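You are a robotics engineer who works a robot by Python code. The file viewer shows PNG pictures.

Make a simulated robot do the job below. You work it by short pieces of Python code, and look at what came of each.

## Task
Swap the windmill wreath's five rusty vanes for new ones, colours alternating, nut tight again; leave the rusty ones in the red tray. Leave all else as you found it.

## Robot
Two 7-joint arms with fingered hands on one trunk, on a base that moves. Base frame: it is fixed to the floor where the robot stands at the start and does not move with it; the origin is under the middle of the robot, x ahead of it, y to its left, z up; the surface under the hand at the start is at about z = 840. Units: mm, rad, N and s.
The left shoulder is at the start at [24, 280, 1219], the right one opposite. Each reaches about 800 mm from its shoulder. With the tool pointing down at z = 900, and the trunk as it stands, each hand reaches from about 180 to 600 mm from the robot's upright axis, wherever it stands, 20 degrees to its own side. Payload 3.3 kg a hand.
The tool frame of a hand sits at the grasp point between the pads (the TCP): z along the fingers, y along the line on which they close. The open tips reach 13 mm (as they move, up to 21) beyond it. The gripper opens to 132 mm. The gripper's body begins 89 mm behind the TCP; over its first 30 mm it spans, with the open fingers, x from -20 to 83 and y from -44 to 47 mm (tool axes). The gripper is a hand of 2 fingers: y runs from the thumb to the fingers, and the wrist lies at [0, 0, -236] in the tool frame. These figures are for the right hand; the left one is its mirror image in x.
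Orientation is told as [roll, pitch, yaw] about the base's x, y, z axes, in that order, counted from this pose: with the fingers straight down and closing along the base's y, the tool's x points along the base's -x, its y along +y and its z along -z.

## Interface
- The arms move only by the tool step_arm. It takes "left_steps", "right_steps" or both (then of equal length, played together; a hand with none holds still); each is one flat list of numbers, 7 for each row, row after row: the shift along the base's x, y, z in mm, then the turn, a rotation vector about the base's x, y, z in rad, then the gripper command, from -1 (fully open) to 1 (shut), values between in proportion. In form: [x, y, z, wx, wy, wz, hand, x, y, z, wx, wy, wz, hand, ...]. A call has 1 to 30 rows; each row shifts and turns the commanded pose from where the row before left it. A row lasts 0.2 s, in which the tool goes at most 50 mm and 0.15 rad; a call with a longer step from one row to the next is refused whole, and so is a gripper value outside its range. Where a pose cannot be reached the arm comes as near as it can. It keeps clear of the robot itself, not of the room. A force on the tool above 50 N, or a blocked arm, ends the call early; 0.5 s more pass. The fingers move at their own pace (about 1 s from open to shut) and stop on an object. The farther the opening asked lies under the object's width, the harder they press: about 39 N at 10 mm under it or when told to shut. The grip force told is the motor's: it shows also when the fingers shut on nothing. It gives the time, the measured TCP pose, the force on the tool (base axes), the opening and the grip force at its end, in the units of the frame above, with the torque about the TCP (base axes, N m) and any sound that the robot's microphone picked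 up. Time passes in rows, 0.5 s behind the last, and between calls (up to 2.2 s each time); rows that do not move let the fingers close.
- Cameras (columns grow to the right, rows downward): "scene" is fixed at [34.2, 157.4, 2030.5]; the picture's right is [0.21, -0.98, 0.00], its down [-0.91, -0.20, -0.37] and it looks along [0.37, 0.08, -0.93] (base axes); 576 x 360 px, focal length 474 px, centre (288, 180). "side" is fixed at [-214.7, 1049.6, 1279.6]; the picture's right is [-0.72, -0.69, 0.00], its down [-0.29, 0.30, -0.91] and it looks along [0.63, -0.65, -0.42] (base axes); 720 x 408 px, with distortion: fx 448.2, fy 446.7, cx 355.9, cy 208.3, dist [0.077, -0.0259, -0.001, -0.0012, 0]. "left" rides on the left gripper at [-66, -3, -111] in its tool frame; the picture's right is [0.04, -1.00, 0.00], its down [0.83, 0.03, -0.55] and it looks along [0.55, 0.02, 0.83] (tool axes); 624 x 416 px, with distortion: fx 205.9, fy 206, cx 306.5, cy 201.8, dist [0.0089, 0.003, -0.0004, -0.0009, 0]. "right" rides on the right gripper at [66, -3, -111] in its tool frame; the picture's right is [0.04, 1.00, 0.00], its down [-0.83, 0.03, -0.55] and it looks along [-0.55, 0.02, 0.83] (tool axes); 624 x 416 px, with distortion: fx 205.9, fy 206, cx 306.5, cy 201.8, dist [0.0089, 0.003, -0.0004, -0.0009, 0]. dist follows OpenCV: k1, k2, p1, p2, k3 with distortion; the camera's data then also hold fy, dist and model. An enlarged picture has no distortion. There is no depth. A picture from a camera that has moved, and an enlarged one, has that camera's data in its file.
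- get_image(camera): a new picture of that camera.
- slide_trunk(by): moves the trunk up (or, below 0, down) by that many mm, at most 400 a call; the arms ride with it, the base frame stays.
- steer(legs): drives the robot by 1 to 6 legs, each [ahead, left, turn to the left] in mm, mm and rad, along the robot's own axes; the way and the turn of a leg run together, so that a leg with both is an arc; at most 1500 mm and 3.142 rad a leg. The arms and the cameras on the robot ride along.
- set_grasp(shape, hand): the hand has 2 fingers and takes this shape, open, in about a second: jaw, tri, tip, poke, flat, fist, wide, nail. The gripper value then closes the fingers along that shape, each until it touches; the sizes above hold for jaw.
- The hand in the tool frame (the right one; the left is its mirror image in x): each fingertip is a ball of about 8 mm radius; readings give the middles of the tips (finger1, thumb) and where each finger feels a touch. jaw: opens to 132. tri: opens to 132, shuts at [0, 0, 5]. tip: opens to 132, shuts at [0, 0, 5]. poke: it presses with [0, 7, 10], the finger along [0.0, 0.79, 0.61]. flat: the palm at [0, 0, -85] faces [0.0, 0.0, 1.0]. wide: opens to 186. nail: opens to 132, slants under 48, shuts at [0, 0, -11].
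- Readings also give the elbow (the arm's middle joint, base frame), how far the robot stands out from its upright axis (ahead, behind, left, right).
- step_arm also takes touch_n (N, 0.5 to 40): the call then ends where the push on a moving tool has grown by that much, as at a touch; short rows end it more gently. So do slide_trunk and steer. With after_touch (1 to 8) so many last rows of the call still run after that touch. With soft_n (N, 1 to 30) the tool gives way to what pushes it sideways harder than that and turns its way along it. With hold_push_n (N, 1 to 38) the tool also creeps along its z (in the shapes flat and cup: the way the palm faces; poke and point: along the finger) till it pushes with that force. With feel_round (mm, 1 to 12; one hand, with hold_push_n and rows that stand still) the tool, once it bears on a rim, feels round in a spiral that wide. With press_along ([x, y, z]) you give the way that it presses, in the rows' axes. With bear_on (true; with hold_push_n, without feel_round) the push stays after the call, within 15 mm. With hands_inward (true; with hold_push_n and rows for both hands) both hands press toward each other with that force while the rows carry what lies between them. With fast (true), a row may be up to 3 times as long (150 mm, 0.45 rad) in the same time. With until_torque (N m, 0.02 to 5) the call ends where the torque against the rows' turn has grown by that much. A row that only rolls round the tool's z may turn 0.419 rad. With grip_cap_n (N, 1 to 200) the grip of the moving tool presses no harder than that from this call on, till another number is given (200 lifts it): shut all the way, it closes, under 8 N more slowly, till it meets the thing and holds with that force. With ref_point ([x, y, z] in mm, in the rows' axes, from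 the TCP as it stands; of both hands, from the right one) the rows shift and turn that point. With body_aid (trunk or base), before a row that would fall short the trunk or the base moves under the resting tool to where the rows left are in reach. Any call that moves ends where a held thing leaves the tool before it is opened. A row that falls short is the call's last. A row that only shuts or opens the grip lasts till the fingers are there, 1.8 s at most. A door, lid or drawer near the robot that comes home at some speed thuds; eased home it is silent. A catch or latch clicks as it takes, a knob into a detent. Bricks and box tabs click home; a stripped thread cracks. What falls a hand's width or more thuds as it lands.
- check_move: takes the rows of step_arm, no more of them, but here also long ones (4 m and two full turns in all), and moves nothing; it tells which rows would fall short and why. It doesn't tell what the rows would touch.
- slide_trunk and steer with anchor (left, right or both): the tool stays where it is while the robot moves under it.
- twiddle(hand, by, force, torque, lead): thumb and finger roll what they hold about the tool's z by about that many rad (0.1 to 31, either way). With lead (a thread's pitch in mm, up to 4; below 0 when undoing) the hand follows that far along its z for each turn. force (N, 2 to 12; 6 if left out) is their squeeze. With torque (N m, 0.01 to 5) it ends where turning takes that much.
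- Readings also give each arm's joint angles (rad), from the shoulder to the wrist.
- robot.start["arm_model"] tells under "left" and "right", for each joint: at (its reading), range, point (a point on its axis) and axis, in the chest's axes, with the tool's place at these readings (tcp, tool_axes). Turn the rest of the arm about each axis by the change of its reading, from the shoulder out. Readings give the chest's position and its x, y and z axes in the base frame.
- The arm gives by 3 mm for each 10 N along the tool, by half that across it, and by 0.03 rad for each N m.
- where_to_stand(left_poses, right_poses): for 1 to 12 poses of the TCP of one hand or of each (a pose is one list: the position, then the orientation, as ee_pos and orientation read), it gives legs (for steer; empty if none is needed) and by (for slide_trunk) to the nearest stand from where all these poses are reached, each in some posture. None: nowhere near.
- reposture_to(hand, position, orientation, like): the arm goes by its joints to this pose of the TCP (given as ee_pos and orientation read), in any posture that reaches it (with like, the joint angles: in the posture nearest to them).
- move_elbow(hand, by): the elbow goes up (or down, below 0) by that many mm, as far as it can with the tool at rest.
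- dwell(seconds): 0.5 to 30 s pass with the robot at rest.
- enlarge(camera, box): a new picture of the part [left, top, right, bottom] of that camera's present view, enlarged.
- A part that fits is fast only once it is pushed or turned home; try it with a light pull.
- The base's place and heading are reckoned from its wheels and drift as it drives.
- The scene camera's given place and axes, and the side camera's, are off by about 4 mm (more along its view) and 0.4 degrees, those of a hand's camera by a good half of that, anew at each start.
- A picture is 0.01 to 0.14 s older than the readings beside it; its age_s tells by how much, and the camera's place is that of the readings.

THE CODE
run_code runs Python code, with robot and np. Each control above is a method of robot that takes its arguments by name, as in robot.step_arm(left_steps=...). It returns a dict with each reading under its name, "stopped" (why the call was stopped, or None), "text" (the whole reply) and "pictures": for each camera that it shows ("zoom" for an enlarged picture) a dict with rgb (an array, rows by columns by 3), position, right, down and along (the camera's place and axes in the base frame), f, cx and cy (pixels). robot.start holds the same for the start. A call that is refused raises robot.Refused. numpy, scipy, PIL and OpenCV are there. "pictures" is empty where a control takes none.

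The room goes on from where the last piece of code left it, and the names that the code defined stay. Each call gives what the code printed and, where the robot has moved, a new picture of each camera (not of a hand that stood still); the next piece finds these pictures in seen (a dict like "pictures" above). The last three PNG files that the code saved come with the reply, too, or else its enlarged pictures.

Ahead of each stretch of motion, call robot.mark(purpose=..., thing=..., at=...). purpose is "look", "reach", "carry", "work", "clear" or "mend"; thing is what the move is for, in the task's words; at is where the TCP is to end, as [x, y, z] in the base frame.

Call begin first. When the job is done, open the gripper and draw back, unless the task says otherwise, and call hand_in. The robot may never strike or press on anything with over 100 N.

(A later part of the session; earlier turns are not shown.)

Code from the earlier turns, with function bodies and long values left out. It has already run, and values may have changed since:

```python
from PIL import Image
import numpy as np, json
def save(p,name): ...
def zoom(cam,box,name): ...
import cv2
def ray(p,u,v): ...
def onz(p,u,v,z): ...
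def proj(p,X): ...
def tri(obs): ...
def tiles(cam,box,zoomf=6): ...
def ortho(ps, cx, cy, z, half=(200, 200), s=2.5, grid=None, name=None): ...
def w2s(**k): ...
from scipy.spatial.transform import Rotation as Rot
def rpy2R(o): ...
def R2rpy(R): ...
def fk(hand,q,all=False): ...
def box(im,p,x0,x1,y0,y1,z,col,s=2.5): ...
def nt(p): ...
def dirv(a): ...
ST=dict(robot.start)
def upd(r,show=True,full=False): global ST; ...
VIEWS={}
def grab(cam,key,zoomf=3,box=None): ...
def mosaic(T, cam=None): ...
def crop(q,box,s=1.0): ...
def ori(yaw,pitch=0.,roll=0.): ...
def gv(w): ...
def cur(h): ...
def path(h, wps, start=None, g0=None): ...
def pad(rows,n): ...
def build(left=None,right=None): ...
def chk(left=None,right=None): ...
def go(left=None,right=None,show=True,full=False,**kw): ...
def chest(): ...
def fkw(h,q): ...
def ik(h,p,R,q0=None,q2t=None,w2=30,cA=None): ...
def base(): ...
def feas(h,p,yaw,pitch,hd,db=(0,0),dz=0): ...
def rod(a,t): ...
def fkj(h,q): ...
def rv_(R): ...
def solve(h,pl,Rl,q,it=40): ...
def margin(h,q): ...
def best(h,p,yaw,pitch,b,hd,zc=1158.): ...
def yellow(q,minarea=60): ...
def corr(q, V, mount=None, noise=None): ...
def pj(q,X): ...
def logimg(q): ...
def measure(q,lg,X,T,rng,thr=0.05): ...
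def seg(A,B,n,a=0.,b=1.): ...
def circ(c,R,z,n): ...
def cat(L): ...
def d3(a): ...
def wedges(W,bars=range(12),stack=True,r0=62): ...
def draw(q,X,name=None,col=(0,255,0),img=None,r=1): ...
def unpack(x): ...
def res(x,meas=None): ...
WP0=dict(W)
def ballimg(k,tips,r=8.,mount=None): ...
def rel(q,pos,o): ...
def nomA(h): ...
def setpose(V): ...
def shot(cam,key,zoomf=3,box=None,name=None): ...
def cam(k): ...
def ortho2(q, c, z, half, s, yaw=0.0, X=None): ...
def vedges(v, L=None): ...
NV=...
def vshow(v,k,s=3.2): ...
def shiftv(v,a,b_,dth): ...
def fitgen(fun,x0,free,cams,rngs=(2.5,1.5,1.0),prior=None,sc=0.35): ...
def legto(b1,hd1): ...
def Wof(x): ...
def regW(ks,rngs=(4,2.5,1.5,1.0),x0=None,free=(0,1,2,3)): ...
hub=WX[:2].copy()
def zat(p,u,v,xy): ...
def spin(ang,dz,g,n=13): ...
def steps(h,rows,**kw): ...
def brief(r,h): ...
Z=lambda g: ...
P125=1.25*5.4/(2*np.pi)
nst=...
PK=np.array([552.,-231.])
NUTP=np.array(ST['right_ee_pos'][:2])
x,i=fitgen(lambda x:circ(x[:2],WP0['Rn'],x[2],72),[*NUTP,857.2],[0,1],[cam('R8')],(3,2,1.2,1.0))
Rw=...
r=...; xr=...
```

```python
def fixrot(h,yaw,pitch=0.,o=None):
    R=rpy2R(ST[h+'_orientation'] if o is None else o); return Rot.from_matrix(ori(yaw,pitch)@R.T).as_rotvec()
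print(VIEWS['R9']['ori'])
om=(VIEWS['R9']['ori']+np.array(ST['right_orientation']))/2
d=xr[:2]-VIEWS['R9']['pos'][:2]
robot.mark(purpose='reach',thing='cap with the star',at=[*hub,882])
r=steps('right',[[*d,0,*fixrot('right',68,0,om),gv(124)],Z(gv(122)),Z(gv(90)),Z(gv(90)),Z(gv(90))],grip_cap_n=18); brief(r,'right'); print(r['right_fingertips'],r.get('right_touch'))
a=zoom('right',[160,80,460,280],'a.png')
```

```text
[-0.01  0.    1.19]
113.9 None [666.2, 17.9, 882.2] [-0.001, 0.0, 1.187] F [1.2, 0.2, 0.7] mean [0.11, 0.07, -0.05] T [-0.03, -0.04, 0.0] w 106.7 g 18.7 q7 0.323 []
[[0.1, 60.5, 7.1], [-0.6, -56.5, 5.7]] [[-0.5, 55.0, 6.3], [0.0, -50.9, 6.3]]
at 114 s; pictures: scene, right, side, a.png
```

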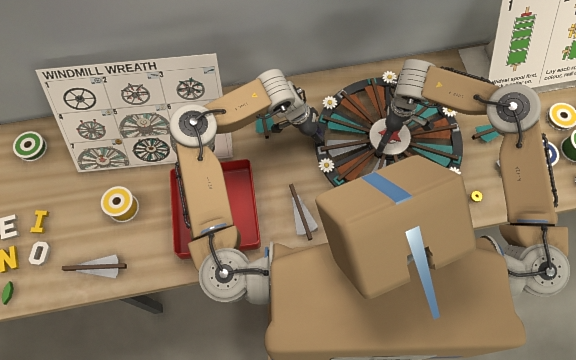

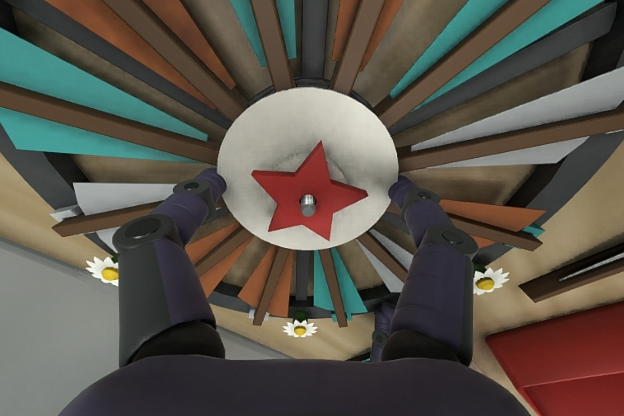

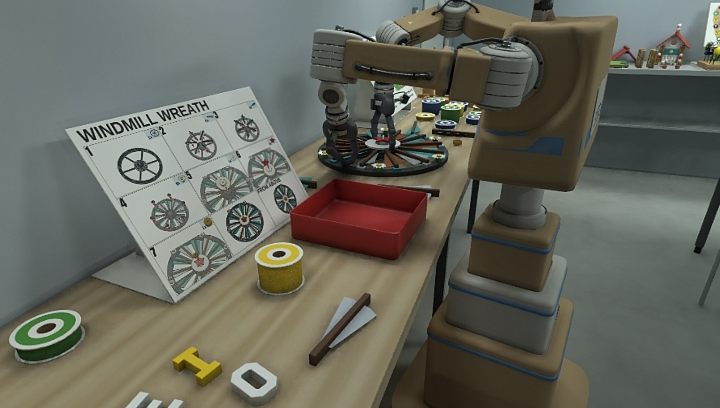

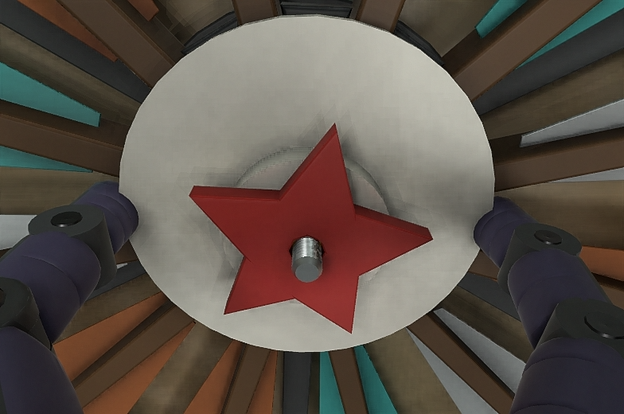

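```python
shot('right','R10',4,[170,60,450,280])
def capedges(x):
    # cap centre x,y, top z, tilt about x,y (mrad), star offset x,y, star angle
    c=np.zeros(3); Zv=np.array([0,0,1.]); dz=WP0['zs']-WP0['zc']; L=[circ(c,WP0['Rc'],0,120)]; s=np.array([x[5],x[6],dz])
    for k in range(5):
        for sg in(1,-1): L.append(seg(s+WP0['Rs']*d3(x[7]+72*k),s+WP0['rs']*d3(x[7]+72*k+36*sg),8,0.08,0.9))
    X,T=cat(L); Rm=Rot.from_rotvec([x[3]*1e-3,x[4]*1e-3,0]).as_matrix(); return X@Rm.T+np.array(x[:3]),T@Rm.T
xc,i=fitgen(capedges,[*xr[:2],WP0['zc'],0,0,0,0,23],[0,1,2,5,6,7],[cam('R10')],(3,2,1,0.7)); print(xc,i,VIEWS['R10']['pos'])
robot.mark(purpose='carry',thing='cap with the star',at=[*hub,920])
r=steps('right',[[0,0,2,0,0,0,gv(90)]]*3+[[0,0,4,0,0,0,gv(90)]]*9,touch_n=5); brief(r,'right'); print(r['right_fingertips'],r.get('right_touch'))
a=zoom('right',[160,80,460,280],'a.png'); c=zoom('side',[345,105,425,160],'b.png'); b=zoom('left',[200,215,340,330],'c.png')
```

```text
[665.22  18.46 880.98   0.     0.     0.09   0.25  22.93] (187, 0.96, 0.07) [665.92  17.96 882.74]
116.0 stopped in row 8 (right hand): the force on the tool changed by as much as was asked; the commanded pose now lies on the row's line, as far along as the tool got [671.4, 17.2, 899.4] [-0.005, 0.0, 1.184] F [11.7, -5.6, 0.8] mean None T [0.03, -0.02, 0.02] w 68.8 g 16.8 q7 0.307 []
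[[0.4, 37.1, 5.4], [0.3, -49.8, 4.4]] [[-0.5, 33.3, 7.9], [-0.2, -45.5, 6.3]]
at 116 s; pictures: scene, right, side, a.png, b.png, c.png
```

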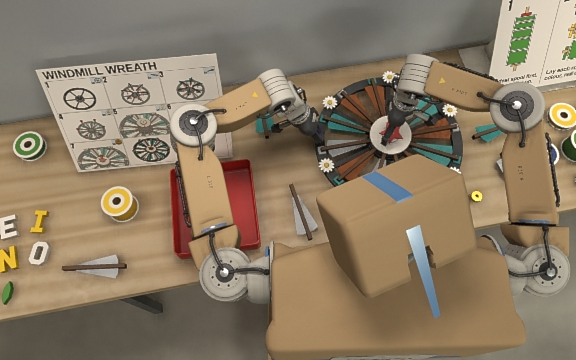

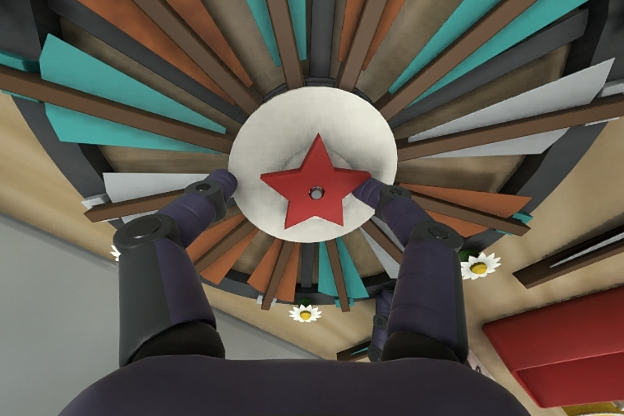

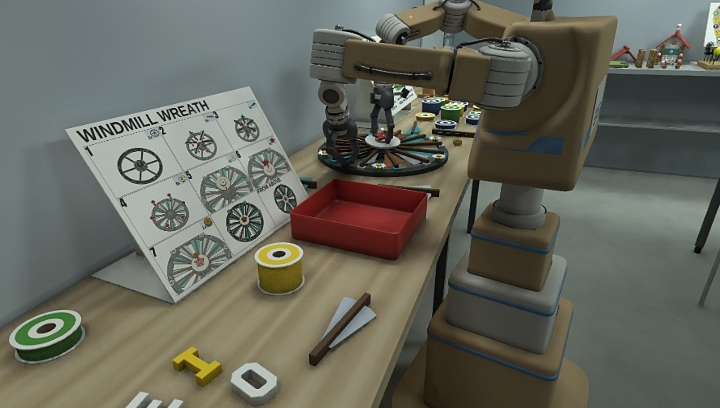

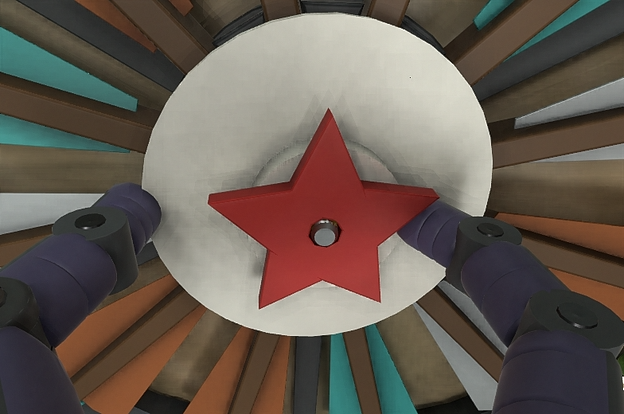

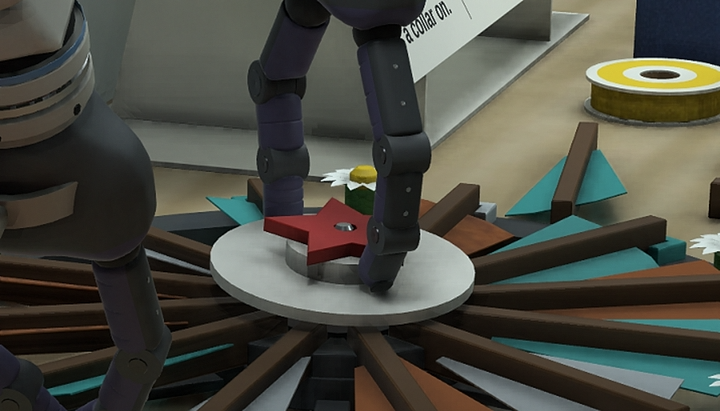

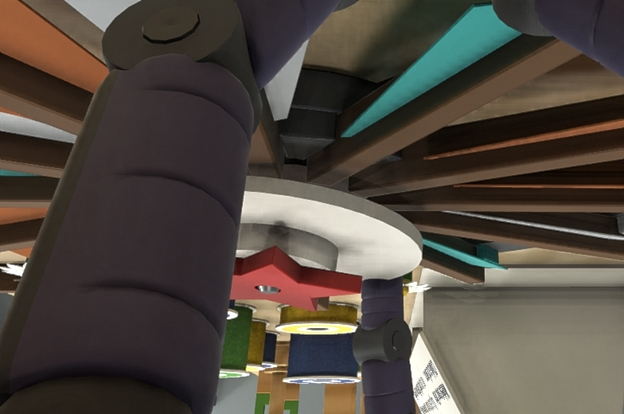

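```python
shot('left','L5',6,[235,205,335,272]); q=cam('L5'); img=q['rgb'].copy()
for R_,z,col in((55,857.3,(0,255,0)),(55,865,(255,255,0)),(55,875,(255,0,255))):
    img=draw(q,circ(hub,R_,z,180)[0][35:65],img=img,col=col,r=1)
Image.fromarray(cv2.resize(img,None,fx=1.6,fy=1.6,interpolation=cv2.INTER_CUBIC)).save('a.png')
q=cam('R9'); img=q['rgb'].copy()
for R_,z,col in((55,857.3,(0,255,0)),(55,865,(255,255,0))):
    img=draw(q,circ(xr[:2],R_,z,180)[0][100:150],img=img,col=col,r=1)
Image.fromarray(cv2.resize(img[180:400,700:1130],None,fx=2.5,fy=2.5,interpolation=cv2.INTER_CUBIC)).save('b.png')
```

```text
at 116 s; pictures: a.png, b.png
```

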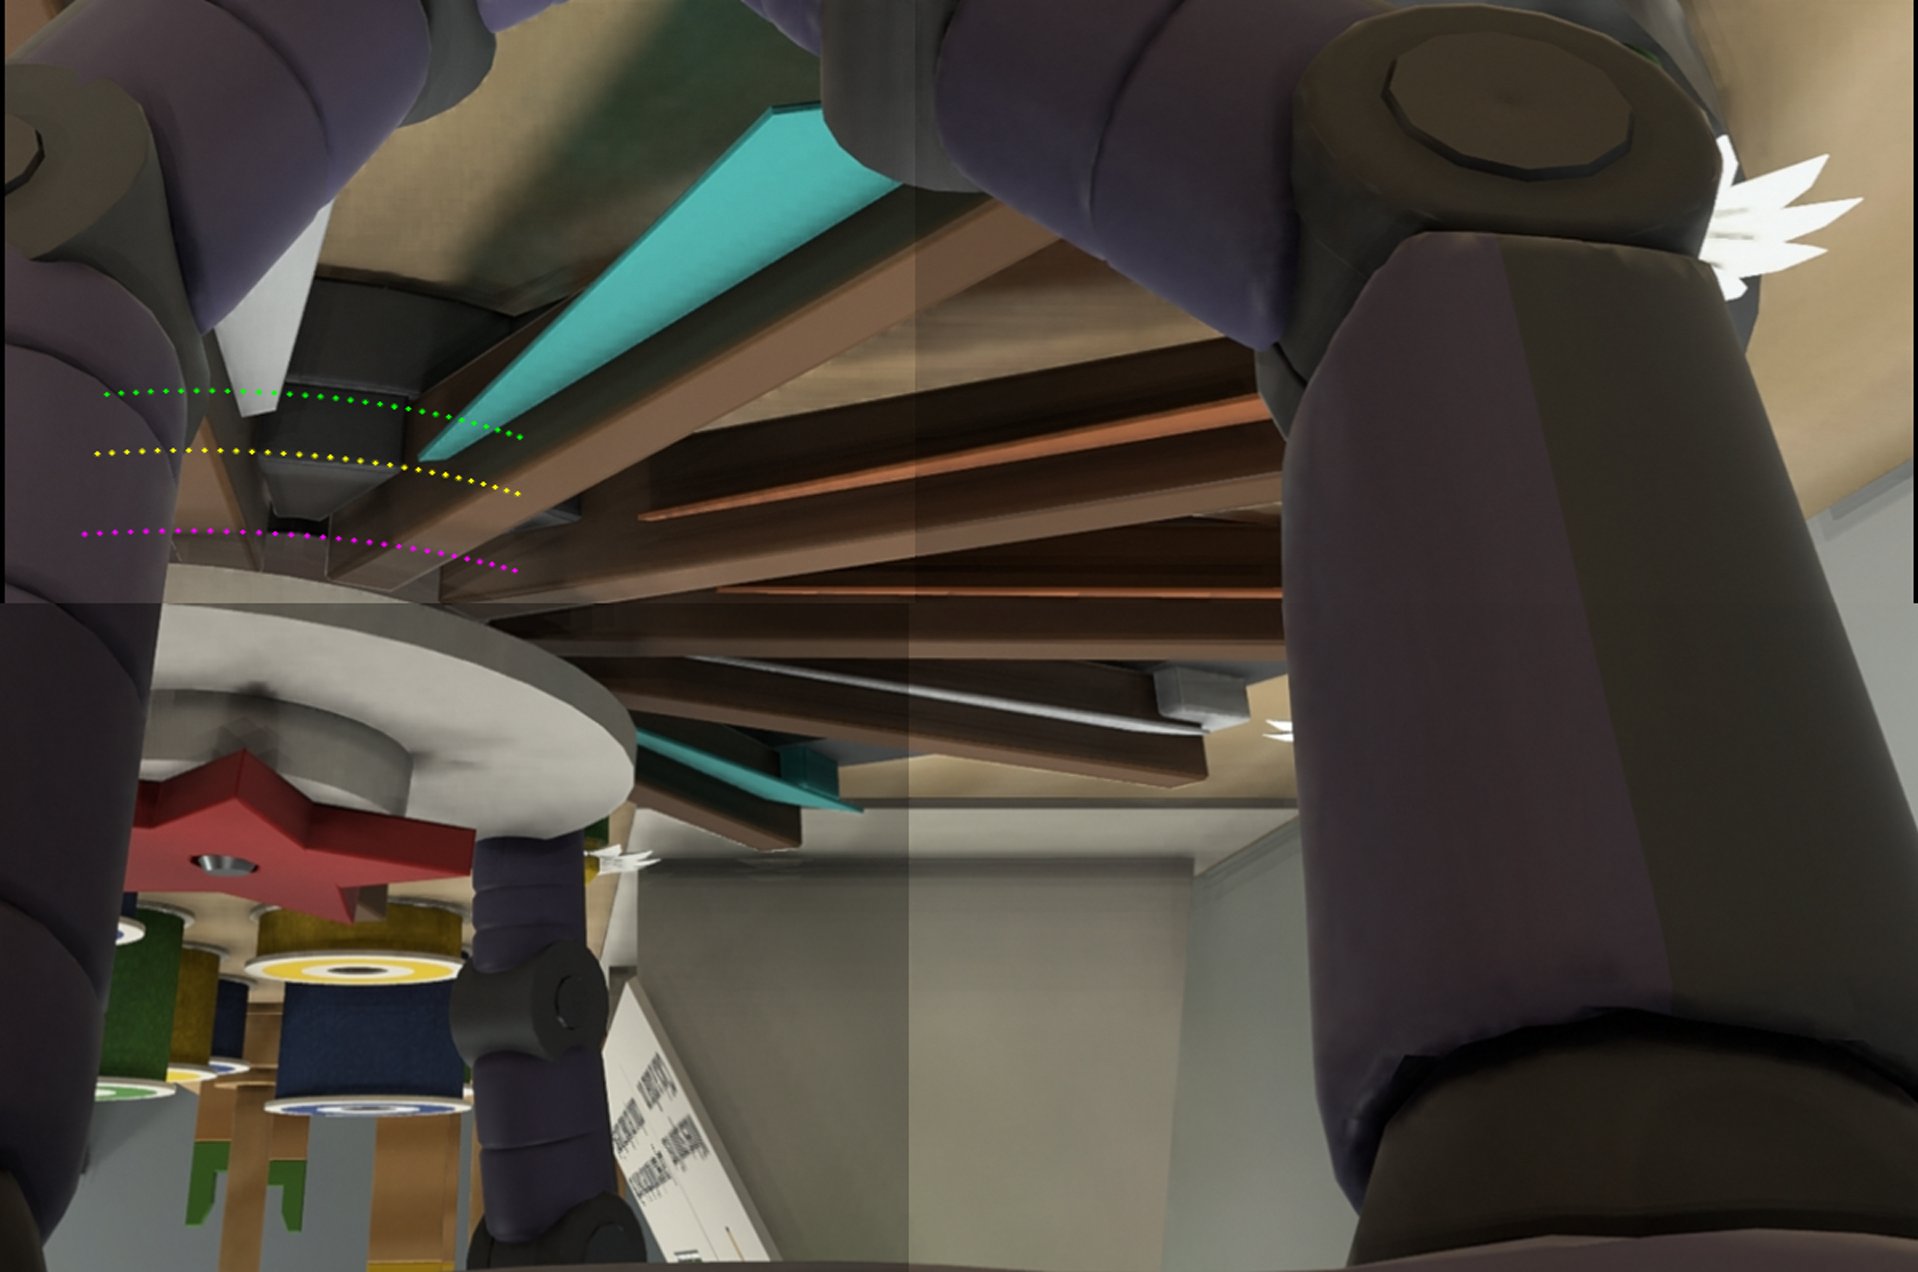

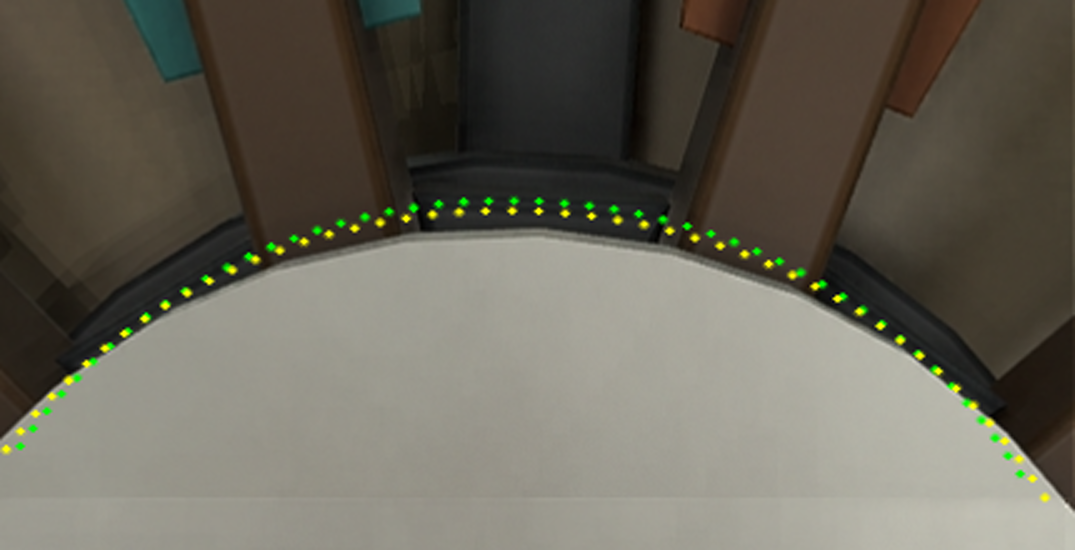

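```python
robot.mark(purpose='mend',thing='cap with the star: let it settle, grip lower',at=[*hub,878.5])
r=steps('right',[[0,0,-2,0,0,0,-1],Z(-1),Z(-1),Z(-1)]); brief(r,'right'); print(r['right_fingertips'],r.get('right_touch'))
shot('right','R11',3,[0,0,624,300]); xr=regW(['R11']); print(VIEWS['R11']['pos'],VIEWS['R11']['ori'])
xc,i=fitgen(capedges,[*xr[:2],WP0['zc'],0,0,0,0,30],[0,1,2,5,6,7],[cam('R11')],(5,3,2,1,0.7)); print(xc,i)
a=zoom('right',[160,80,460,280],'a.png'); c=zoom('side',[345,105,425,160],'b.png')
```

```text
117.2 None [665.4, 19.2, 897.9] [0.0, -0.001, 1.187] F [0.6, -0.3, 0.2] mean [1.48, -0.46, 0.27] T [0.01, 0.0, 0.02] w 131.2 g 0.1 q7 0.314 []
[[-0.3, 75.2, 4.9], [0.1, -74.9, 3.9]] None
['R11'] [663.84  18.05  23.07   0.26] (279, 0.85, 0.14)
[664.02  18.65 897.85] [ 0.   -0.    1.19]
[663.96  18.23 880.42   0.     0.     0.2   -0.51  33.18] (197, 0.97, 0.06)
at 117 s; pictures: scene, right, side, a.png, b.png
```

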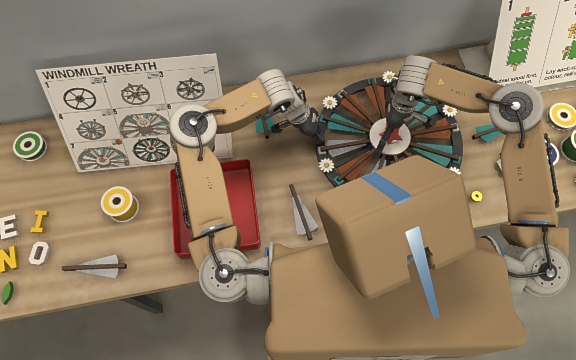

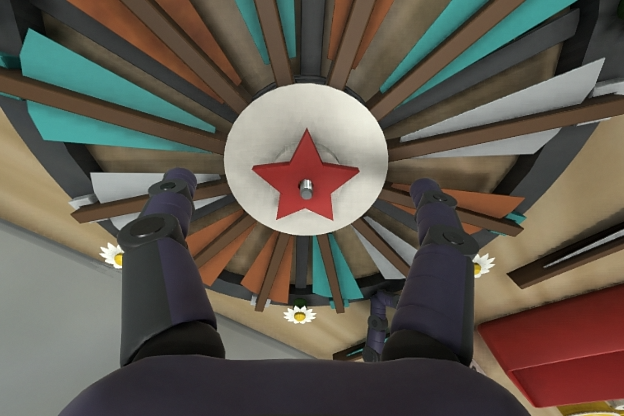

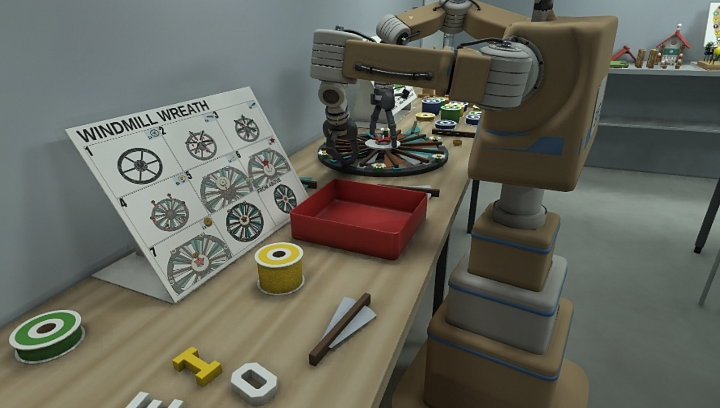

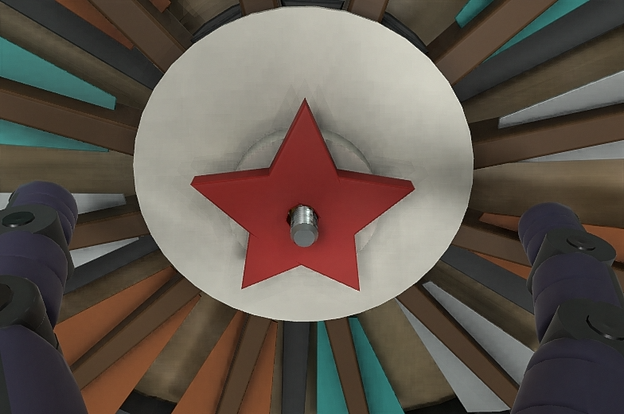

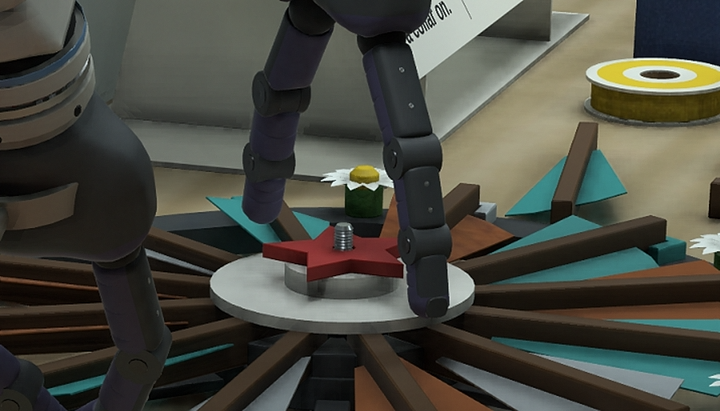

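```python
d=xc[:2]-VIEWS['R11']['pos'][:2]; dz=(xc[2]-2.1)-VIEWS['R11']['pos'][2]; print(d,dz)
g=gv(100)
r=steps('right',[[*d,dz*0.5,0,0,0,-1],[0,0,dz*0.35,0,0,0,-1],[0,0,dz*0.15,0,0,0,gv(126)],Z(gv(124)),Z(g),Z(g),Z(g)],grip_cap_n=10); brief(r,'right'); print(r['right_fingertips'],r.get('right_touch'))
robot.mark(purpose='carry',thing='cap with the star',at=[*hub,920])
r=steps('right',[[0,0,2,0,0,0,g]]*3+[Z(g),Z(g)],touch_n=5); brief(r,'right'); print(r['right_fingertips'],r.get('right_touch'))
a=zoom('right',[160,80,460,280],'a.png'); c=zoom('side',[345,105,425,160],'b.png'); b=zoom('left',[200,215,340,330],'c.png')
```

```text
[-0.06 -0.43] -19.526942641233063
120.0 None [665.5, 18.5, 877.2] [0.004, 0.0, 1.187] F [-0.9, 0.4, 2.1] mean [-0.53, 0.11, 0.71] T [0.02, 0.09, -0.05] w 103.5 g 9.6 q7 0.319 []
[[0.3, 59.1, 6.2], [-0.2, -58.8, 4.6]] [[0.4, 54.6, 4.2], [0.2, -52.3, 2.0]]
121.2 None [667.1, 20.0, 882.4] [0.002, 0.0, 1.187] F [0.0, 0.1, -0.5] mean [-0.57, 0.16, -0.52] T [0.04, 0.02, -0.01] w 102.8 g 10.3 q7 0.314 []
[[-0.8, 58.1, 5.2], [-0.2, -58.8, 4.6]] [[-0.1, 54.1, 1.6], [0.3, -51.9, 1.8]]
at 121 s; pictures: scene, right, side, a.png, b.png, c.png
```

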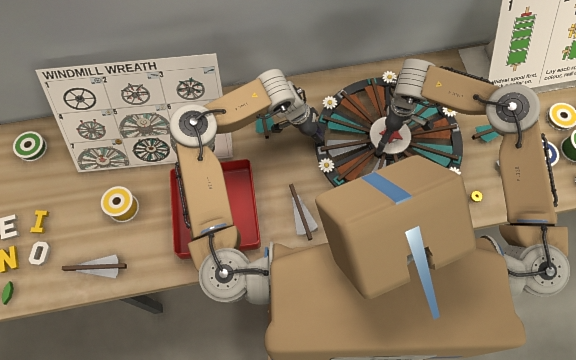

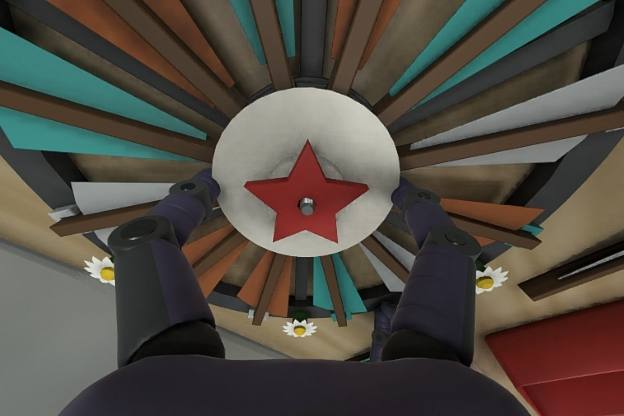

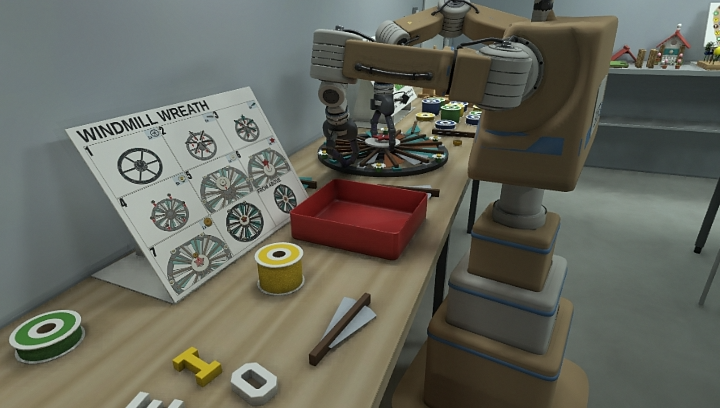

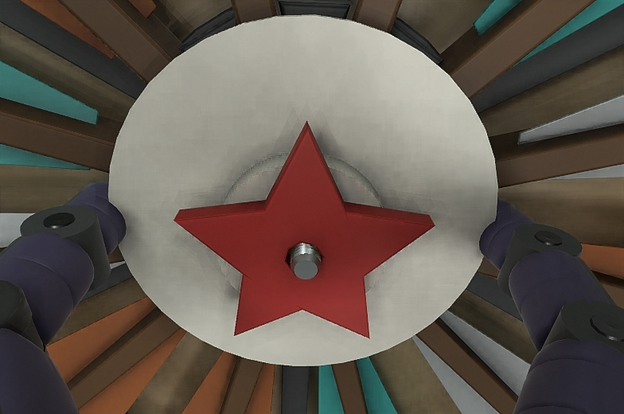

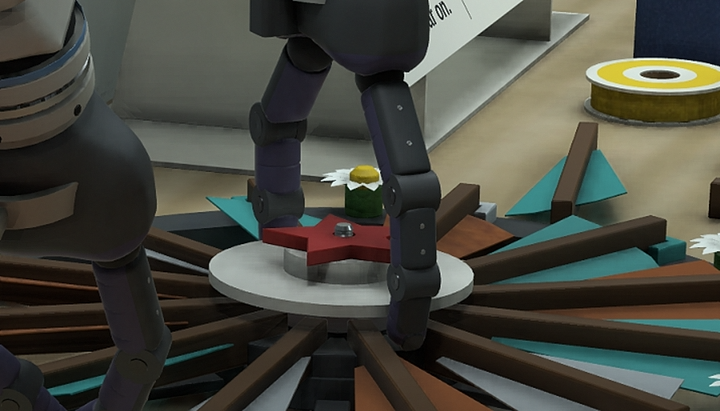

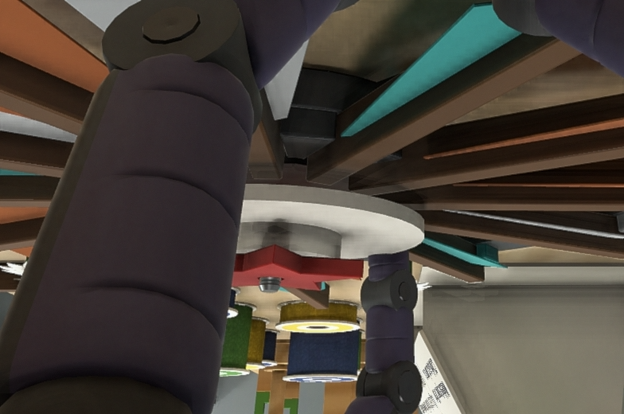

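```python
r=steps('right',[[0,0,3,0,0,0,g]]*7+[[0,0,4,0,0,0,g]]*4+[Z(g),Z(g)],touch_n=5); brief(r,'right'); print(r['right_fingertips'],r.get('right_touch'))
shot('right','R12',4,[150,50,470,300]); V=VIEWS['R12']
xc,i=fitgen(capedges,[*V['pos'][:2],V['pos'][2]+3,0,0,0,0,33],[0,1,2,3,4,5,6,7],[cam('R12')],(4,3,2,1,0.7),prior=[10,10,10,50,50,2,2,10]); print(xc,i,V['pos'])
a=zoom('right',[160,80,460,280],'a.png'); c=zoom('side',[345,105,425,160],'b.png'); b=zoom('left',[190,215,360,350],'c.png')
```

```text
124.0 None [663.9, 19.8, 920.5] [0.004, 0.0, 1.187] F [-0.7, 1.0, -0.3] mean [0.32, 0.06, -0.61] T [0.04, -0.01, 0.0] w 102.4 g 9.6 q7 0.314 []
[[-0.8, 58.1, 5.2], [-0.2, -58.8, 4.6]] [[0.5, 54.0, 2.2], [0.3, -53.5, 1.9]]
[664.43  18.89 925.1   10.23  10.59  -0.3    0.23  33.32] (192, 0.99, 0.06) [663.89  19.1  921.51]
at 124 s; pictures: scene, right, side, a.png, b.png, c.png
```

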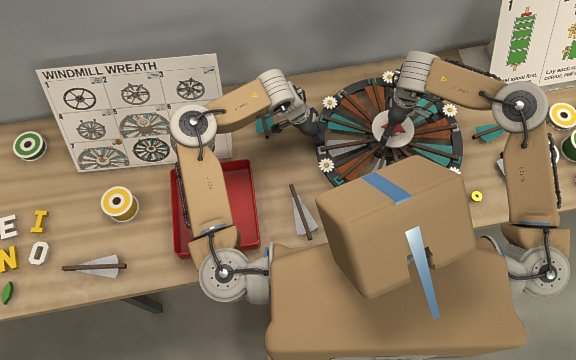

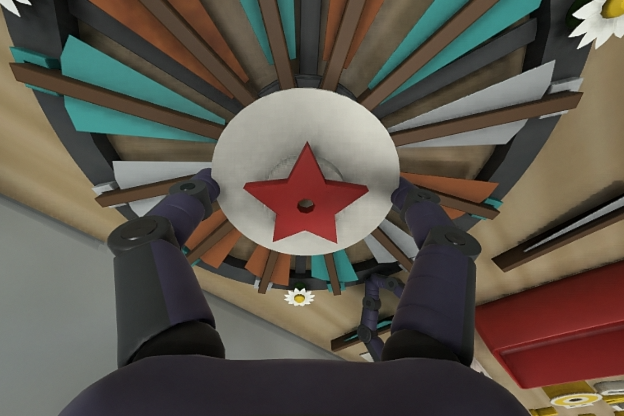

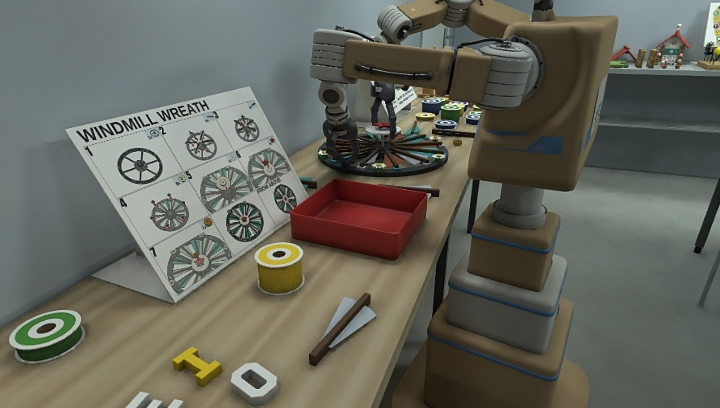

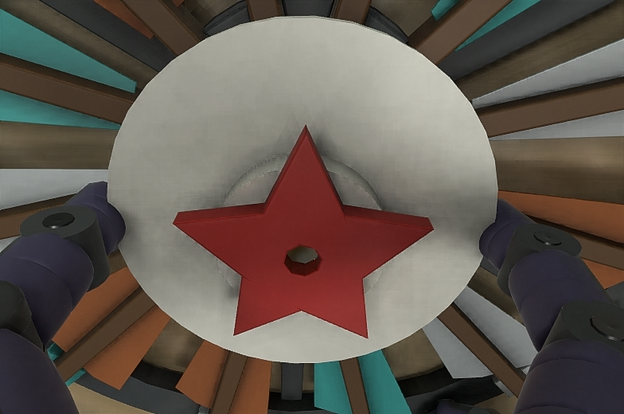

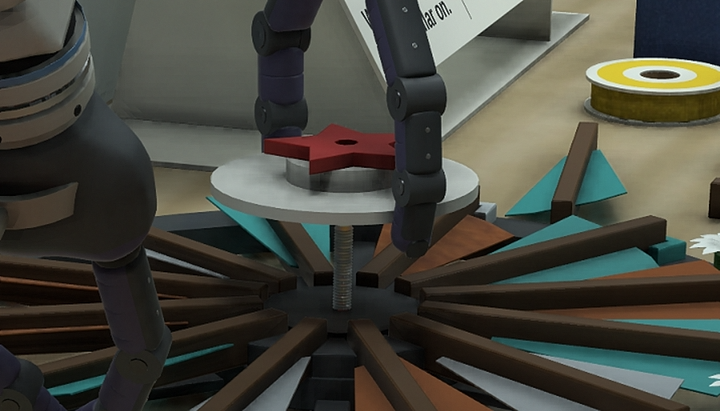

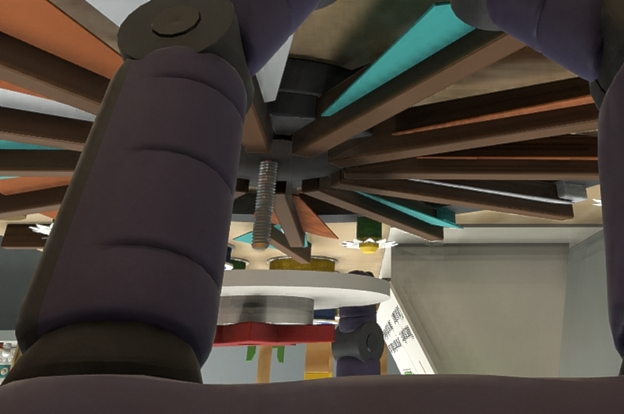

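```python
def fixedview(c,box,zf=6):
    q=mosaic(tiles(c,box,zf)); return q
qs=fixedview('scene',[310,65,500,215])
xs,i=fitgen(lambda x:wedges(Wof(x),[3,4,5,9,10,11],False,r0=110),[668,13,23,0],[0,1,2],[qs],(8,5,3,2,1.2)); print(xs,i)
xn,i=fitgen(lambda x:circ(x[:2],WP0['Rn'],x[2],72),[*(NUTP+xs[:2]-hub),857.2],[0,1],[qs],(4,2,1.2)); print(xn,i,'nut in my frame',xn[:2]-xs[:2]+hub)
img=draw(qs,np.vstack([wedges(Wof(xs),[3,4,5,9,10,11],False,r0=110)[0],circ(xn[:2],WP0['Rn'],857.2,24)[0]])); Image.fromarray(img).save('a.png')
im=[ortho2(cam(k),(355,440),899,(190,190),2,23) for k in('L1','L2')]; Image.fromarray(np.hstack(im)).save('b.png')
SLp=lambda a,r=65:hub+r*dirv(a)
G={n:np.array(v[:2])+28*dirv(v[2]) for n,v in NV.items()}
for bb,hd in(((227,-45),-6),((212,-52),-6),((200,-56),-5),((205,-65),-4),((212,-52),-9)):
    f=lambda p,z,ps,pt:round(float(best('left',[*p,z],ps,pt,bb,hd)[0]),2)
    print(bb,hd,'293',f(SLp(293),875,113,12),'233',f(SLp(233),875,53,0),'143',f(SLp(143),875,-37,0),'23',f(SLp(23),875,203,8),'53',f(SLp(53),875,233,0),'G1',f(G['G1'],860,31,12),f(G['G1'],920,31,12),'G2',f(G['G2'],860,105,0),'T1',f(G['T1'],860,24,0),'tray',f((345,480),865,113,10),f((410,455),865,23,10))
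```

```text
[668.6   14.26  22.65   0.  ] (125, 0.5, 0.37)
[ 558.97 -238.38  857.2 ] (72, 0.61, 0.35) nut in my frame [ 555.2  -233.91]
(227, -45) -6 293 0.33 233 0.19 143 0.47 23 0.29 53 0.39 G1 -0.03 -0.07 G2 0.35 T1 0.32 tray 0.31 0.31
(212, -52) -6 293 0.33 233 0.2 143 0.47 23 0.28 53 0.38 G1 0.04 -0.0 G2 0.35 T1 0.29 tray 0.36 0.37
(200, -56) -5 293 0.28 233 0.17 143 0.45 23 0.23 53 0.32 G1 0.11 0.07 G2 0.4 T1 0.26 tray 0.39 0.43
(205, -65) -4 293 0.29 233 0.18 143 0.46 23 0.24 53 0.33 G1 0.12 0.08 G2 0.35 T1 0.22 tray 0.42 0.41
(212, -52) -9 293 0.41 233 0.27 143 0.47 23 0.36 53 0.41 G1 -0.02 -0.07 G2 0.2 T1 0.31 tray 0.36 0.35
at 124 s; pictures: a.png, b.png
```

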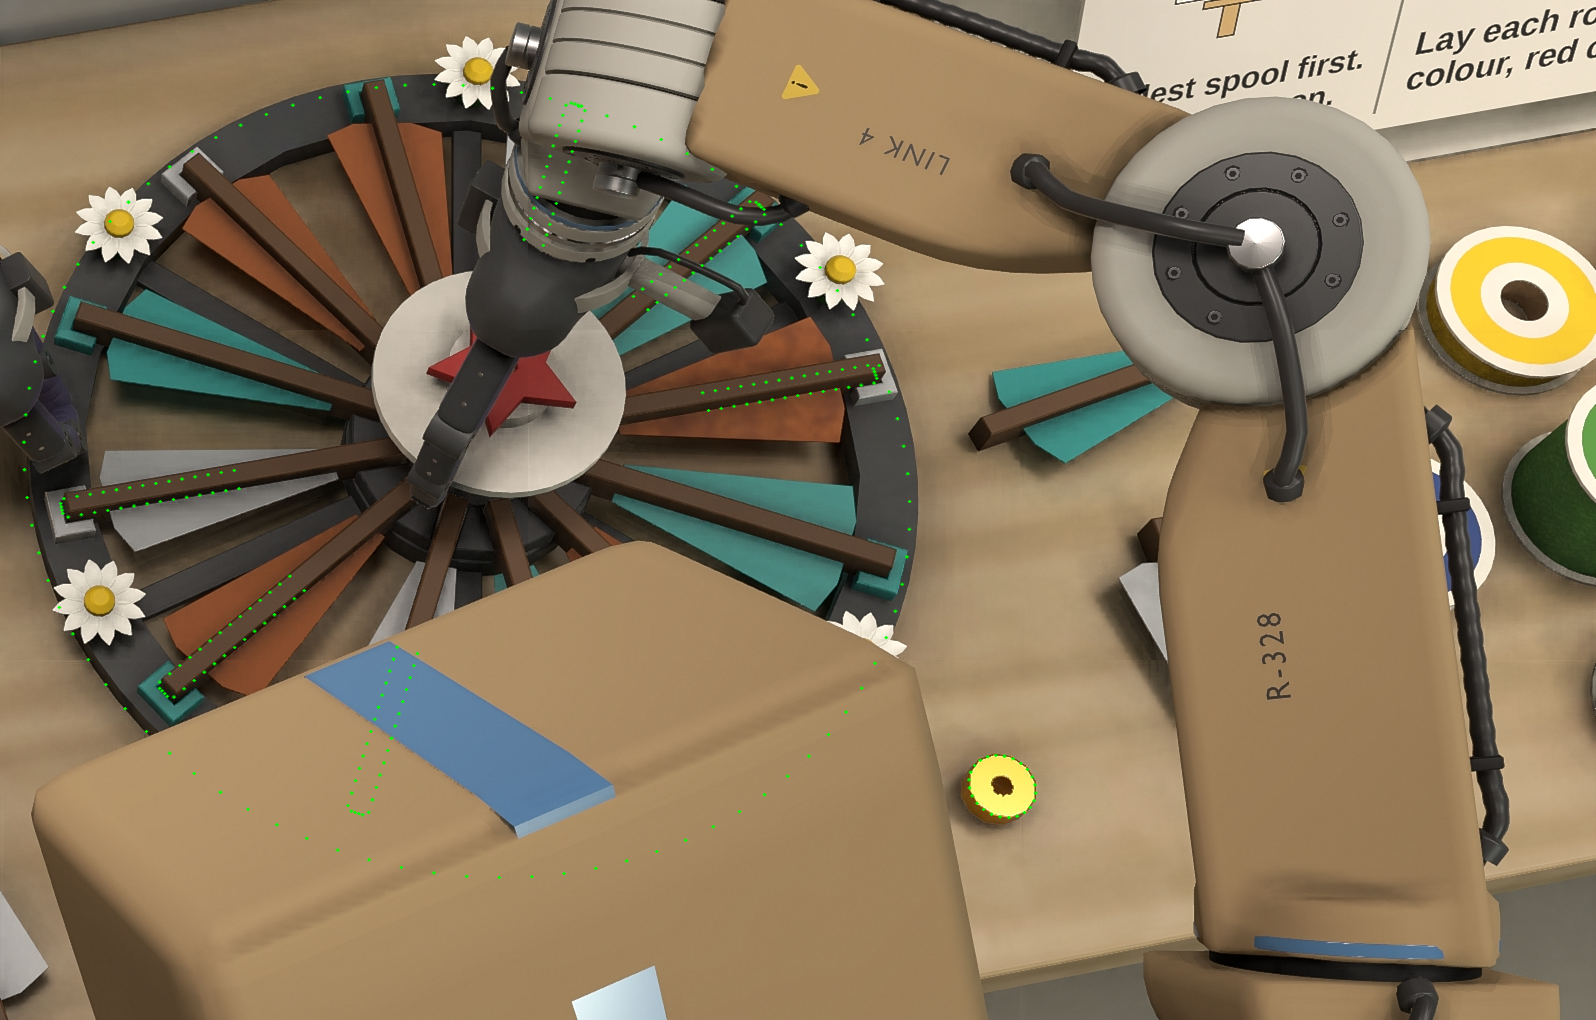

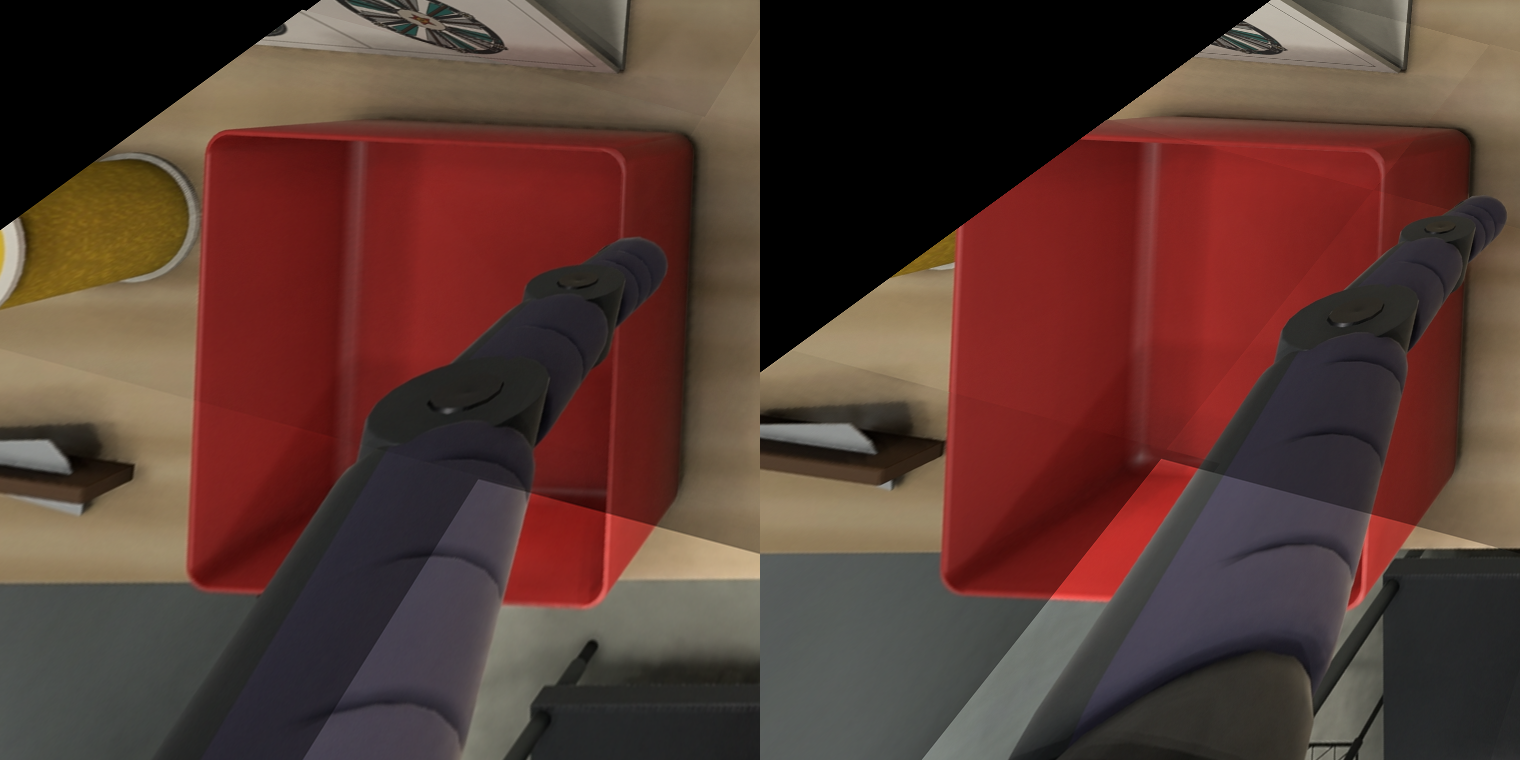

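```python
xs,i=fitgen(lambda x:wedges(Wof(x),[0,1,2,3,4,8,9],False,r0=100),[669,13,23,-8],[0,1,2,3],[qs],(8,5,3,2,1.2),prior=[10,10,10,30]); print(xs,i)
xn,i=fitgen(lambda x:circ(x[:2],WP0['Rn'],x[2],72),[*(NUTP+xs[:2]-hub),857.2+xs[3]],[0,1],[qs],(6,4,2,1.2))
a=np.radians(23.05-xs[2]); print(xn,i,'nut in my frame',hub+np.array([[np.cos(a),-np.sin(a)],[np.sin(a),np.cos(a)]])@(xn[:2]-xs[:2]))
NUTP=np.array([551.7,-230.3]); tgt=NUTP-np.array([0.5,-0.2]); c0=cur('right')
u=np.r_[tgt-c0[:2],0]
Rw=[dict(d=0.02*u+[0,0,4],n=1),dict(d=0.05*u+[0,0,4],n=1),dict(p=[*(tgt-0.16*u[:2]),920],yaw=68,pitch=0,v=28),dict(p=[*(tgt-0.04*u[:2]),900],v=20),dict(p=[*tgt,880],v=14),dict(p=[*tgt,866],v=8)]
Lw=[dict(d=[0,0,20],v=10),dict(p=[637,210,945],yaw=132,pitch=12,g=gv(26),v=15)]
r=chk(left=Lw,right=Rw)
if 'every row' in r['text']:
    robot.mark(purpose='carry',thing='cap with the star',at=[*tgt,858.5])
    r=go(left=Lw,right=Rw); print(r['right_fingertips'],r.get('right_touch'))
    shot('right','R13',4,[150,50,470,300]); V=VIEWS['R13']
    xc,i=fitgen(capedges,[*V['pos'][:2],V['pos'][2]+3,0,0,0,0,33],[0,1,2,3,4,5,6,7],[cam('R13')],(4,3,2,1,0.7),prior=[10,10,10,50,50,2,2,10]); print(xc,i,V['pos'])
    a=zoom('right',[160,80,460,280],'a.png'); c=zoom('side',[420,115,500,165],'b.png')
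```

```text
[665.43  13.84  22.71   6.81] (172, 0.63, 0.21)
[ 556.1  -235.72  864.01] (72, 0.56, 0.38) nut in my frame [ 556.98 -231.47]
16 rows: every row is in reach
left fingertips at the last pose, as now bent (base frame): [[634.0, 206.0, 937.0], [640.0, 213.0, 939.0]]
right fingertips at the last pose, as now bent (base frame): [[500.0, -209.0, 859.0], [607.0, -253.0, 860.0]]
t 128.3 stopped: None
  left [636.3, 210.6, 942.1] [-0.002, 0.205, 2.303] F [-0.7, 0.2, 0.1] T [0.02, -0.01, -0.02] w 26.4 g 0.0
  right [553.0, -232.0, 865.7] [0.004, 0.0, 1.187] F [-0.7, 0.2, -0.6] T [-0.01, -0.05, -0.02] w 102.3 g 8.3
[[-0.8, 58.1, 5.2], [-0.2, -58.8, 4.6]] [[0.2, 53.6, 1.5], [0.6, -53.1, 2.0]]
[ 552.84 -232.43  869.69   12.01   13.59   -0.28    0.07   33.36] (188, 0.99, 0.06) [ 552.31 -232.29  865.97]
at 128 s; pictures: scene, right, left, side, a.png, b.png
```

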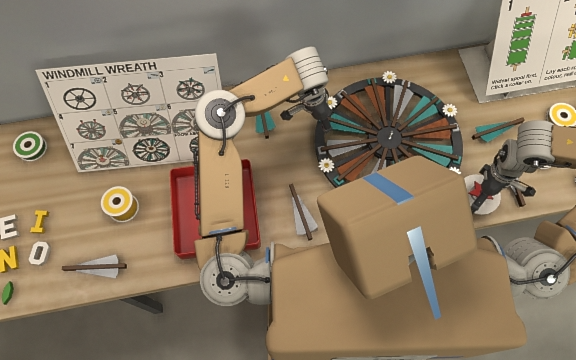

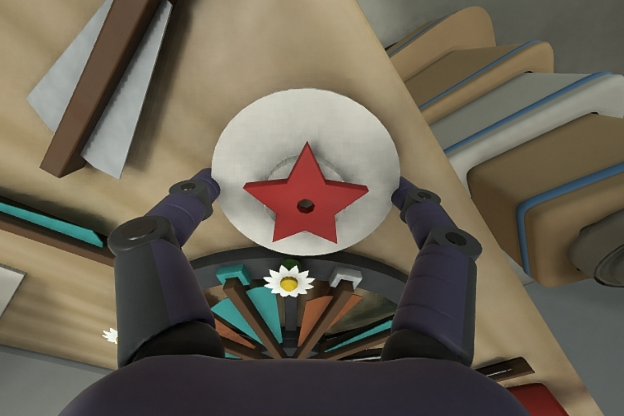

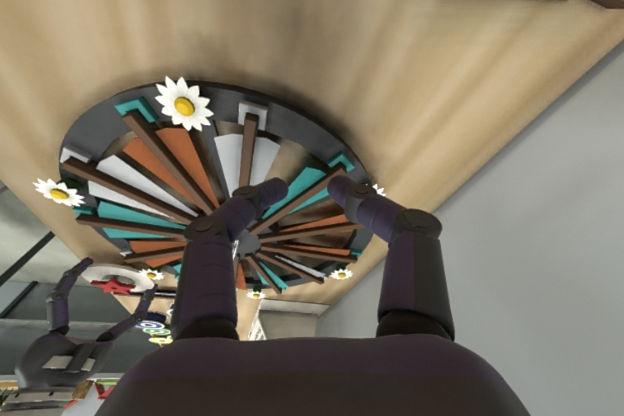

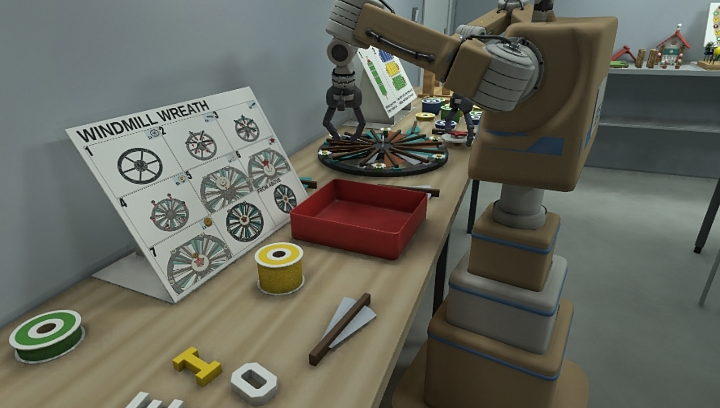

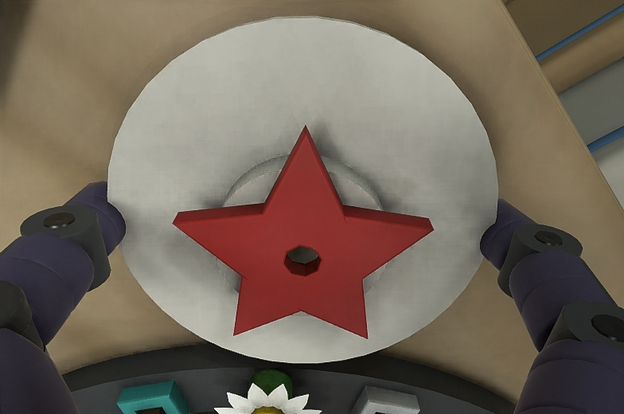

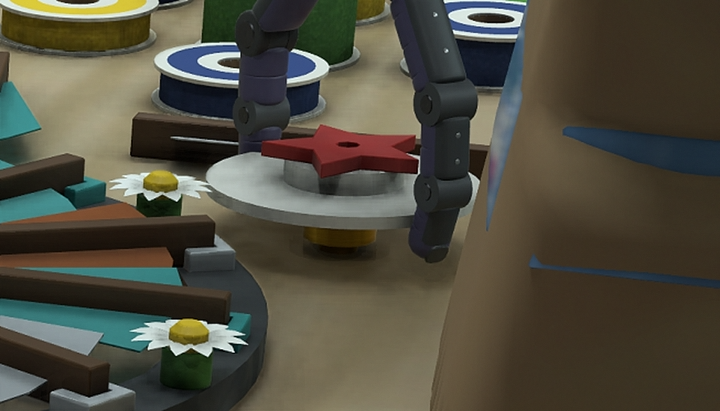

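```python
r=steps('right',[[-0.4,1.4,-2.5,0,0,0,g]]+[[0,0,-1.5,0,0,0,g]]*4,touch_n=1.5); brief(r,'right'); print(r['right_fingertips'],r.get('right_touch'))
c=zoom('side',[420,115,500,165],'b.png')
```

```text
129.8 None [552.9, -229.0, 857.9] [0.004, 0.0, 1.187] F [-0.4, -0.4, -0.2] mean None T [0.01, 0.0, 0.0] w 102.1 g 7.8 q7 0.408 []
[[-0.8, 58.1, 5.2], [-0.2, -58.8, 4.6]] [[-0.6, 54.2, 1.4], [-1.0, -52.9, 2.1]]
at 130 s; pictures: scene, right, side, b.png
```

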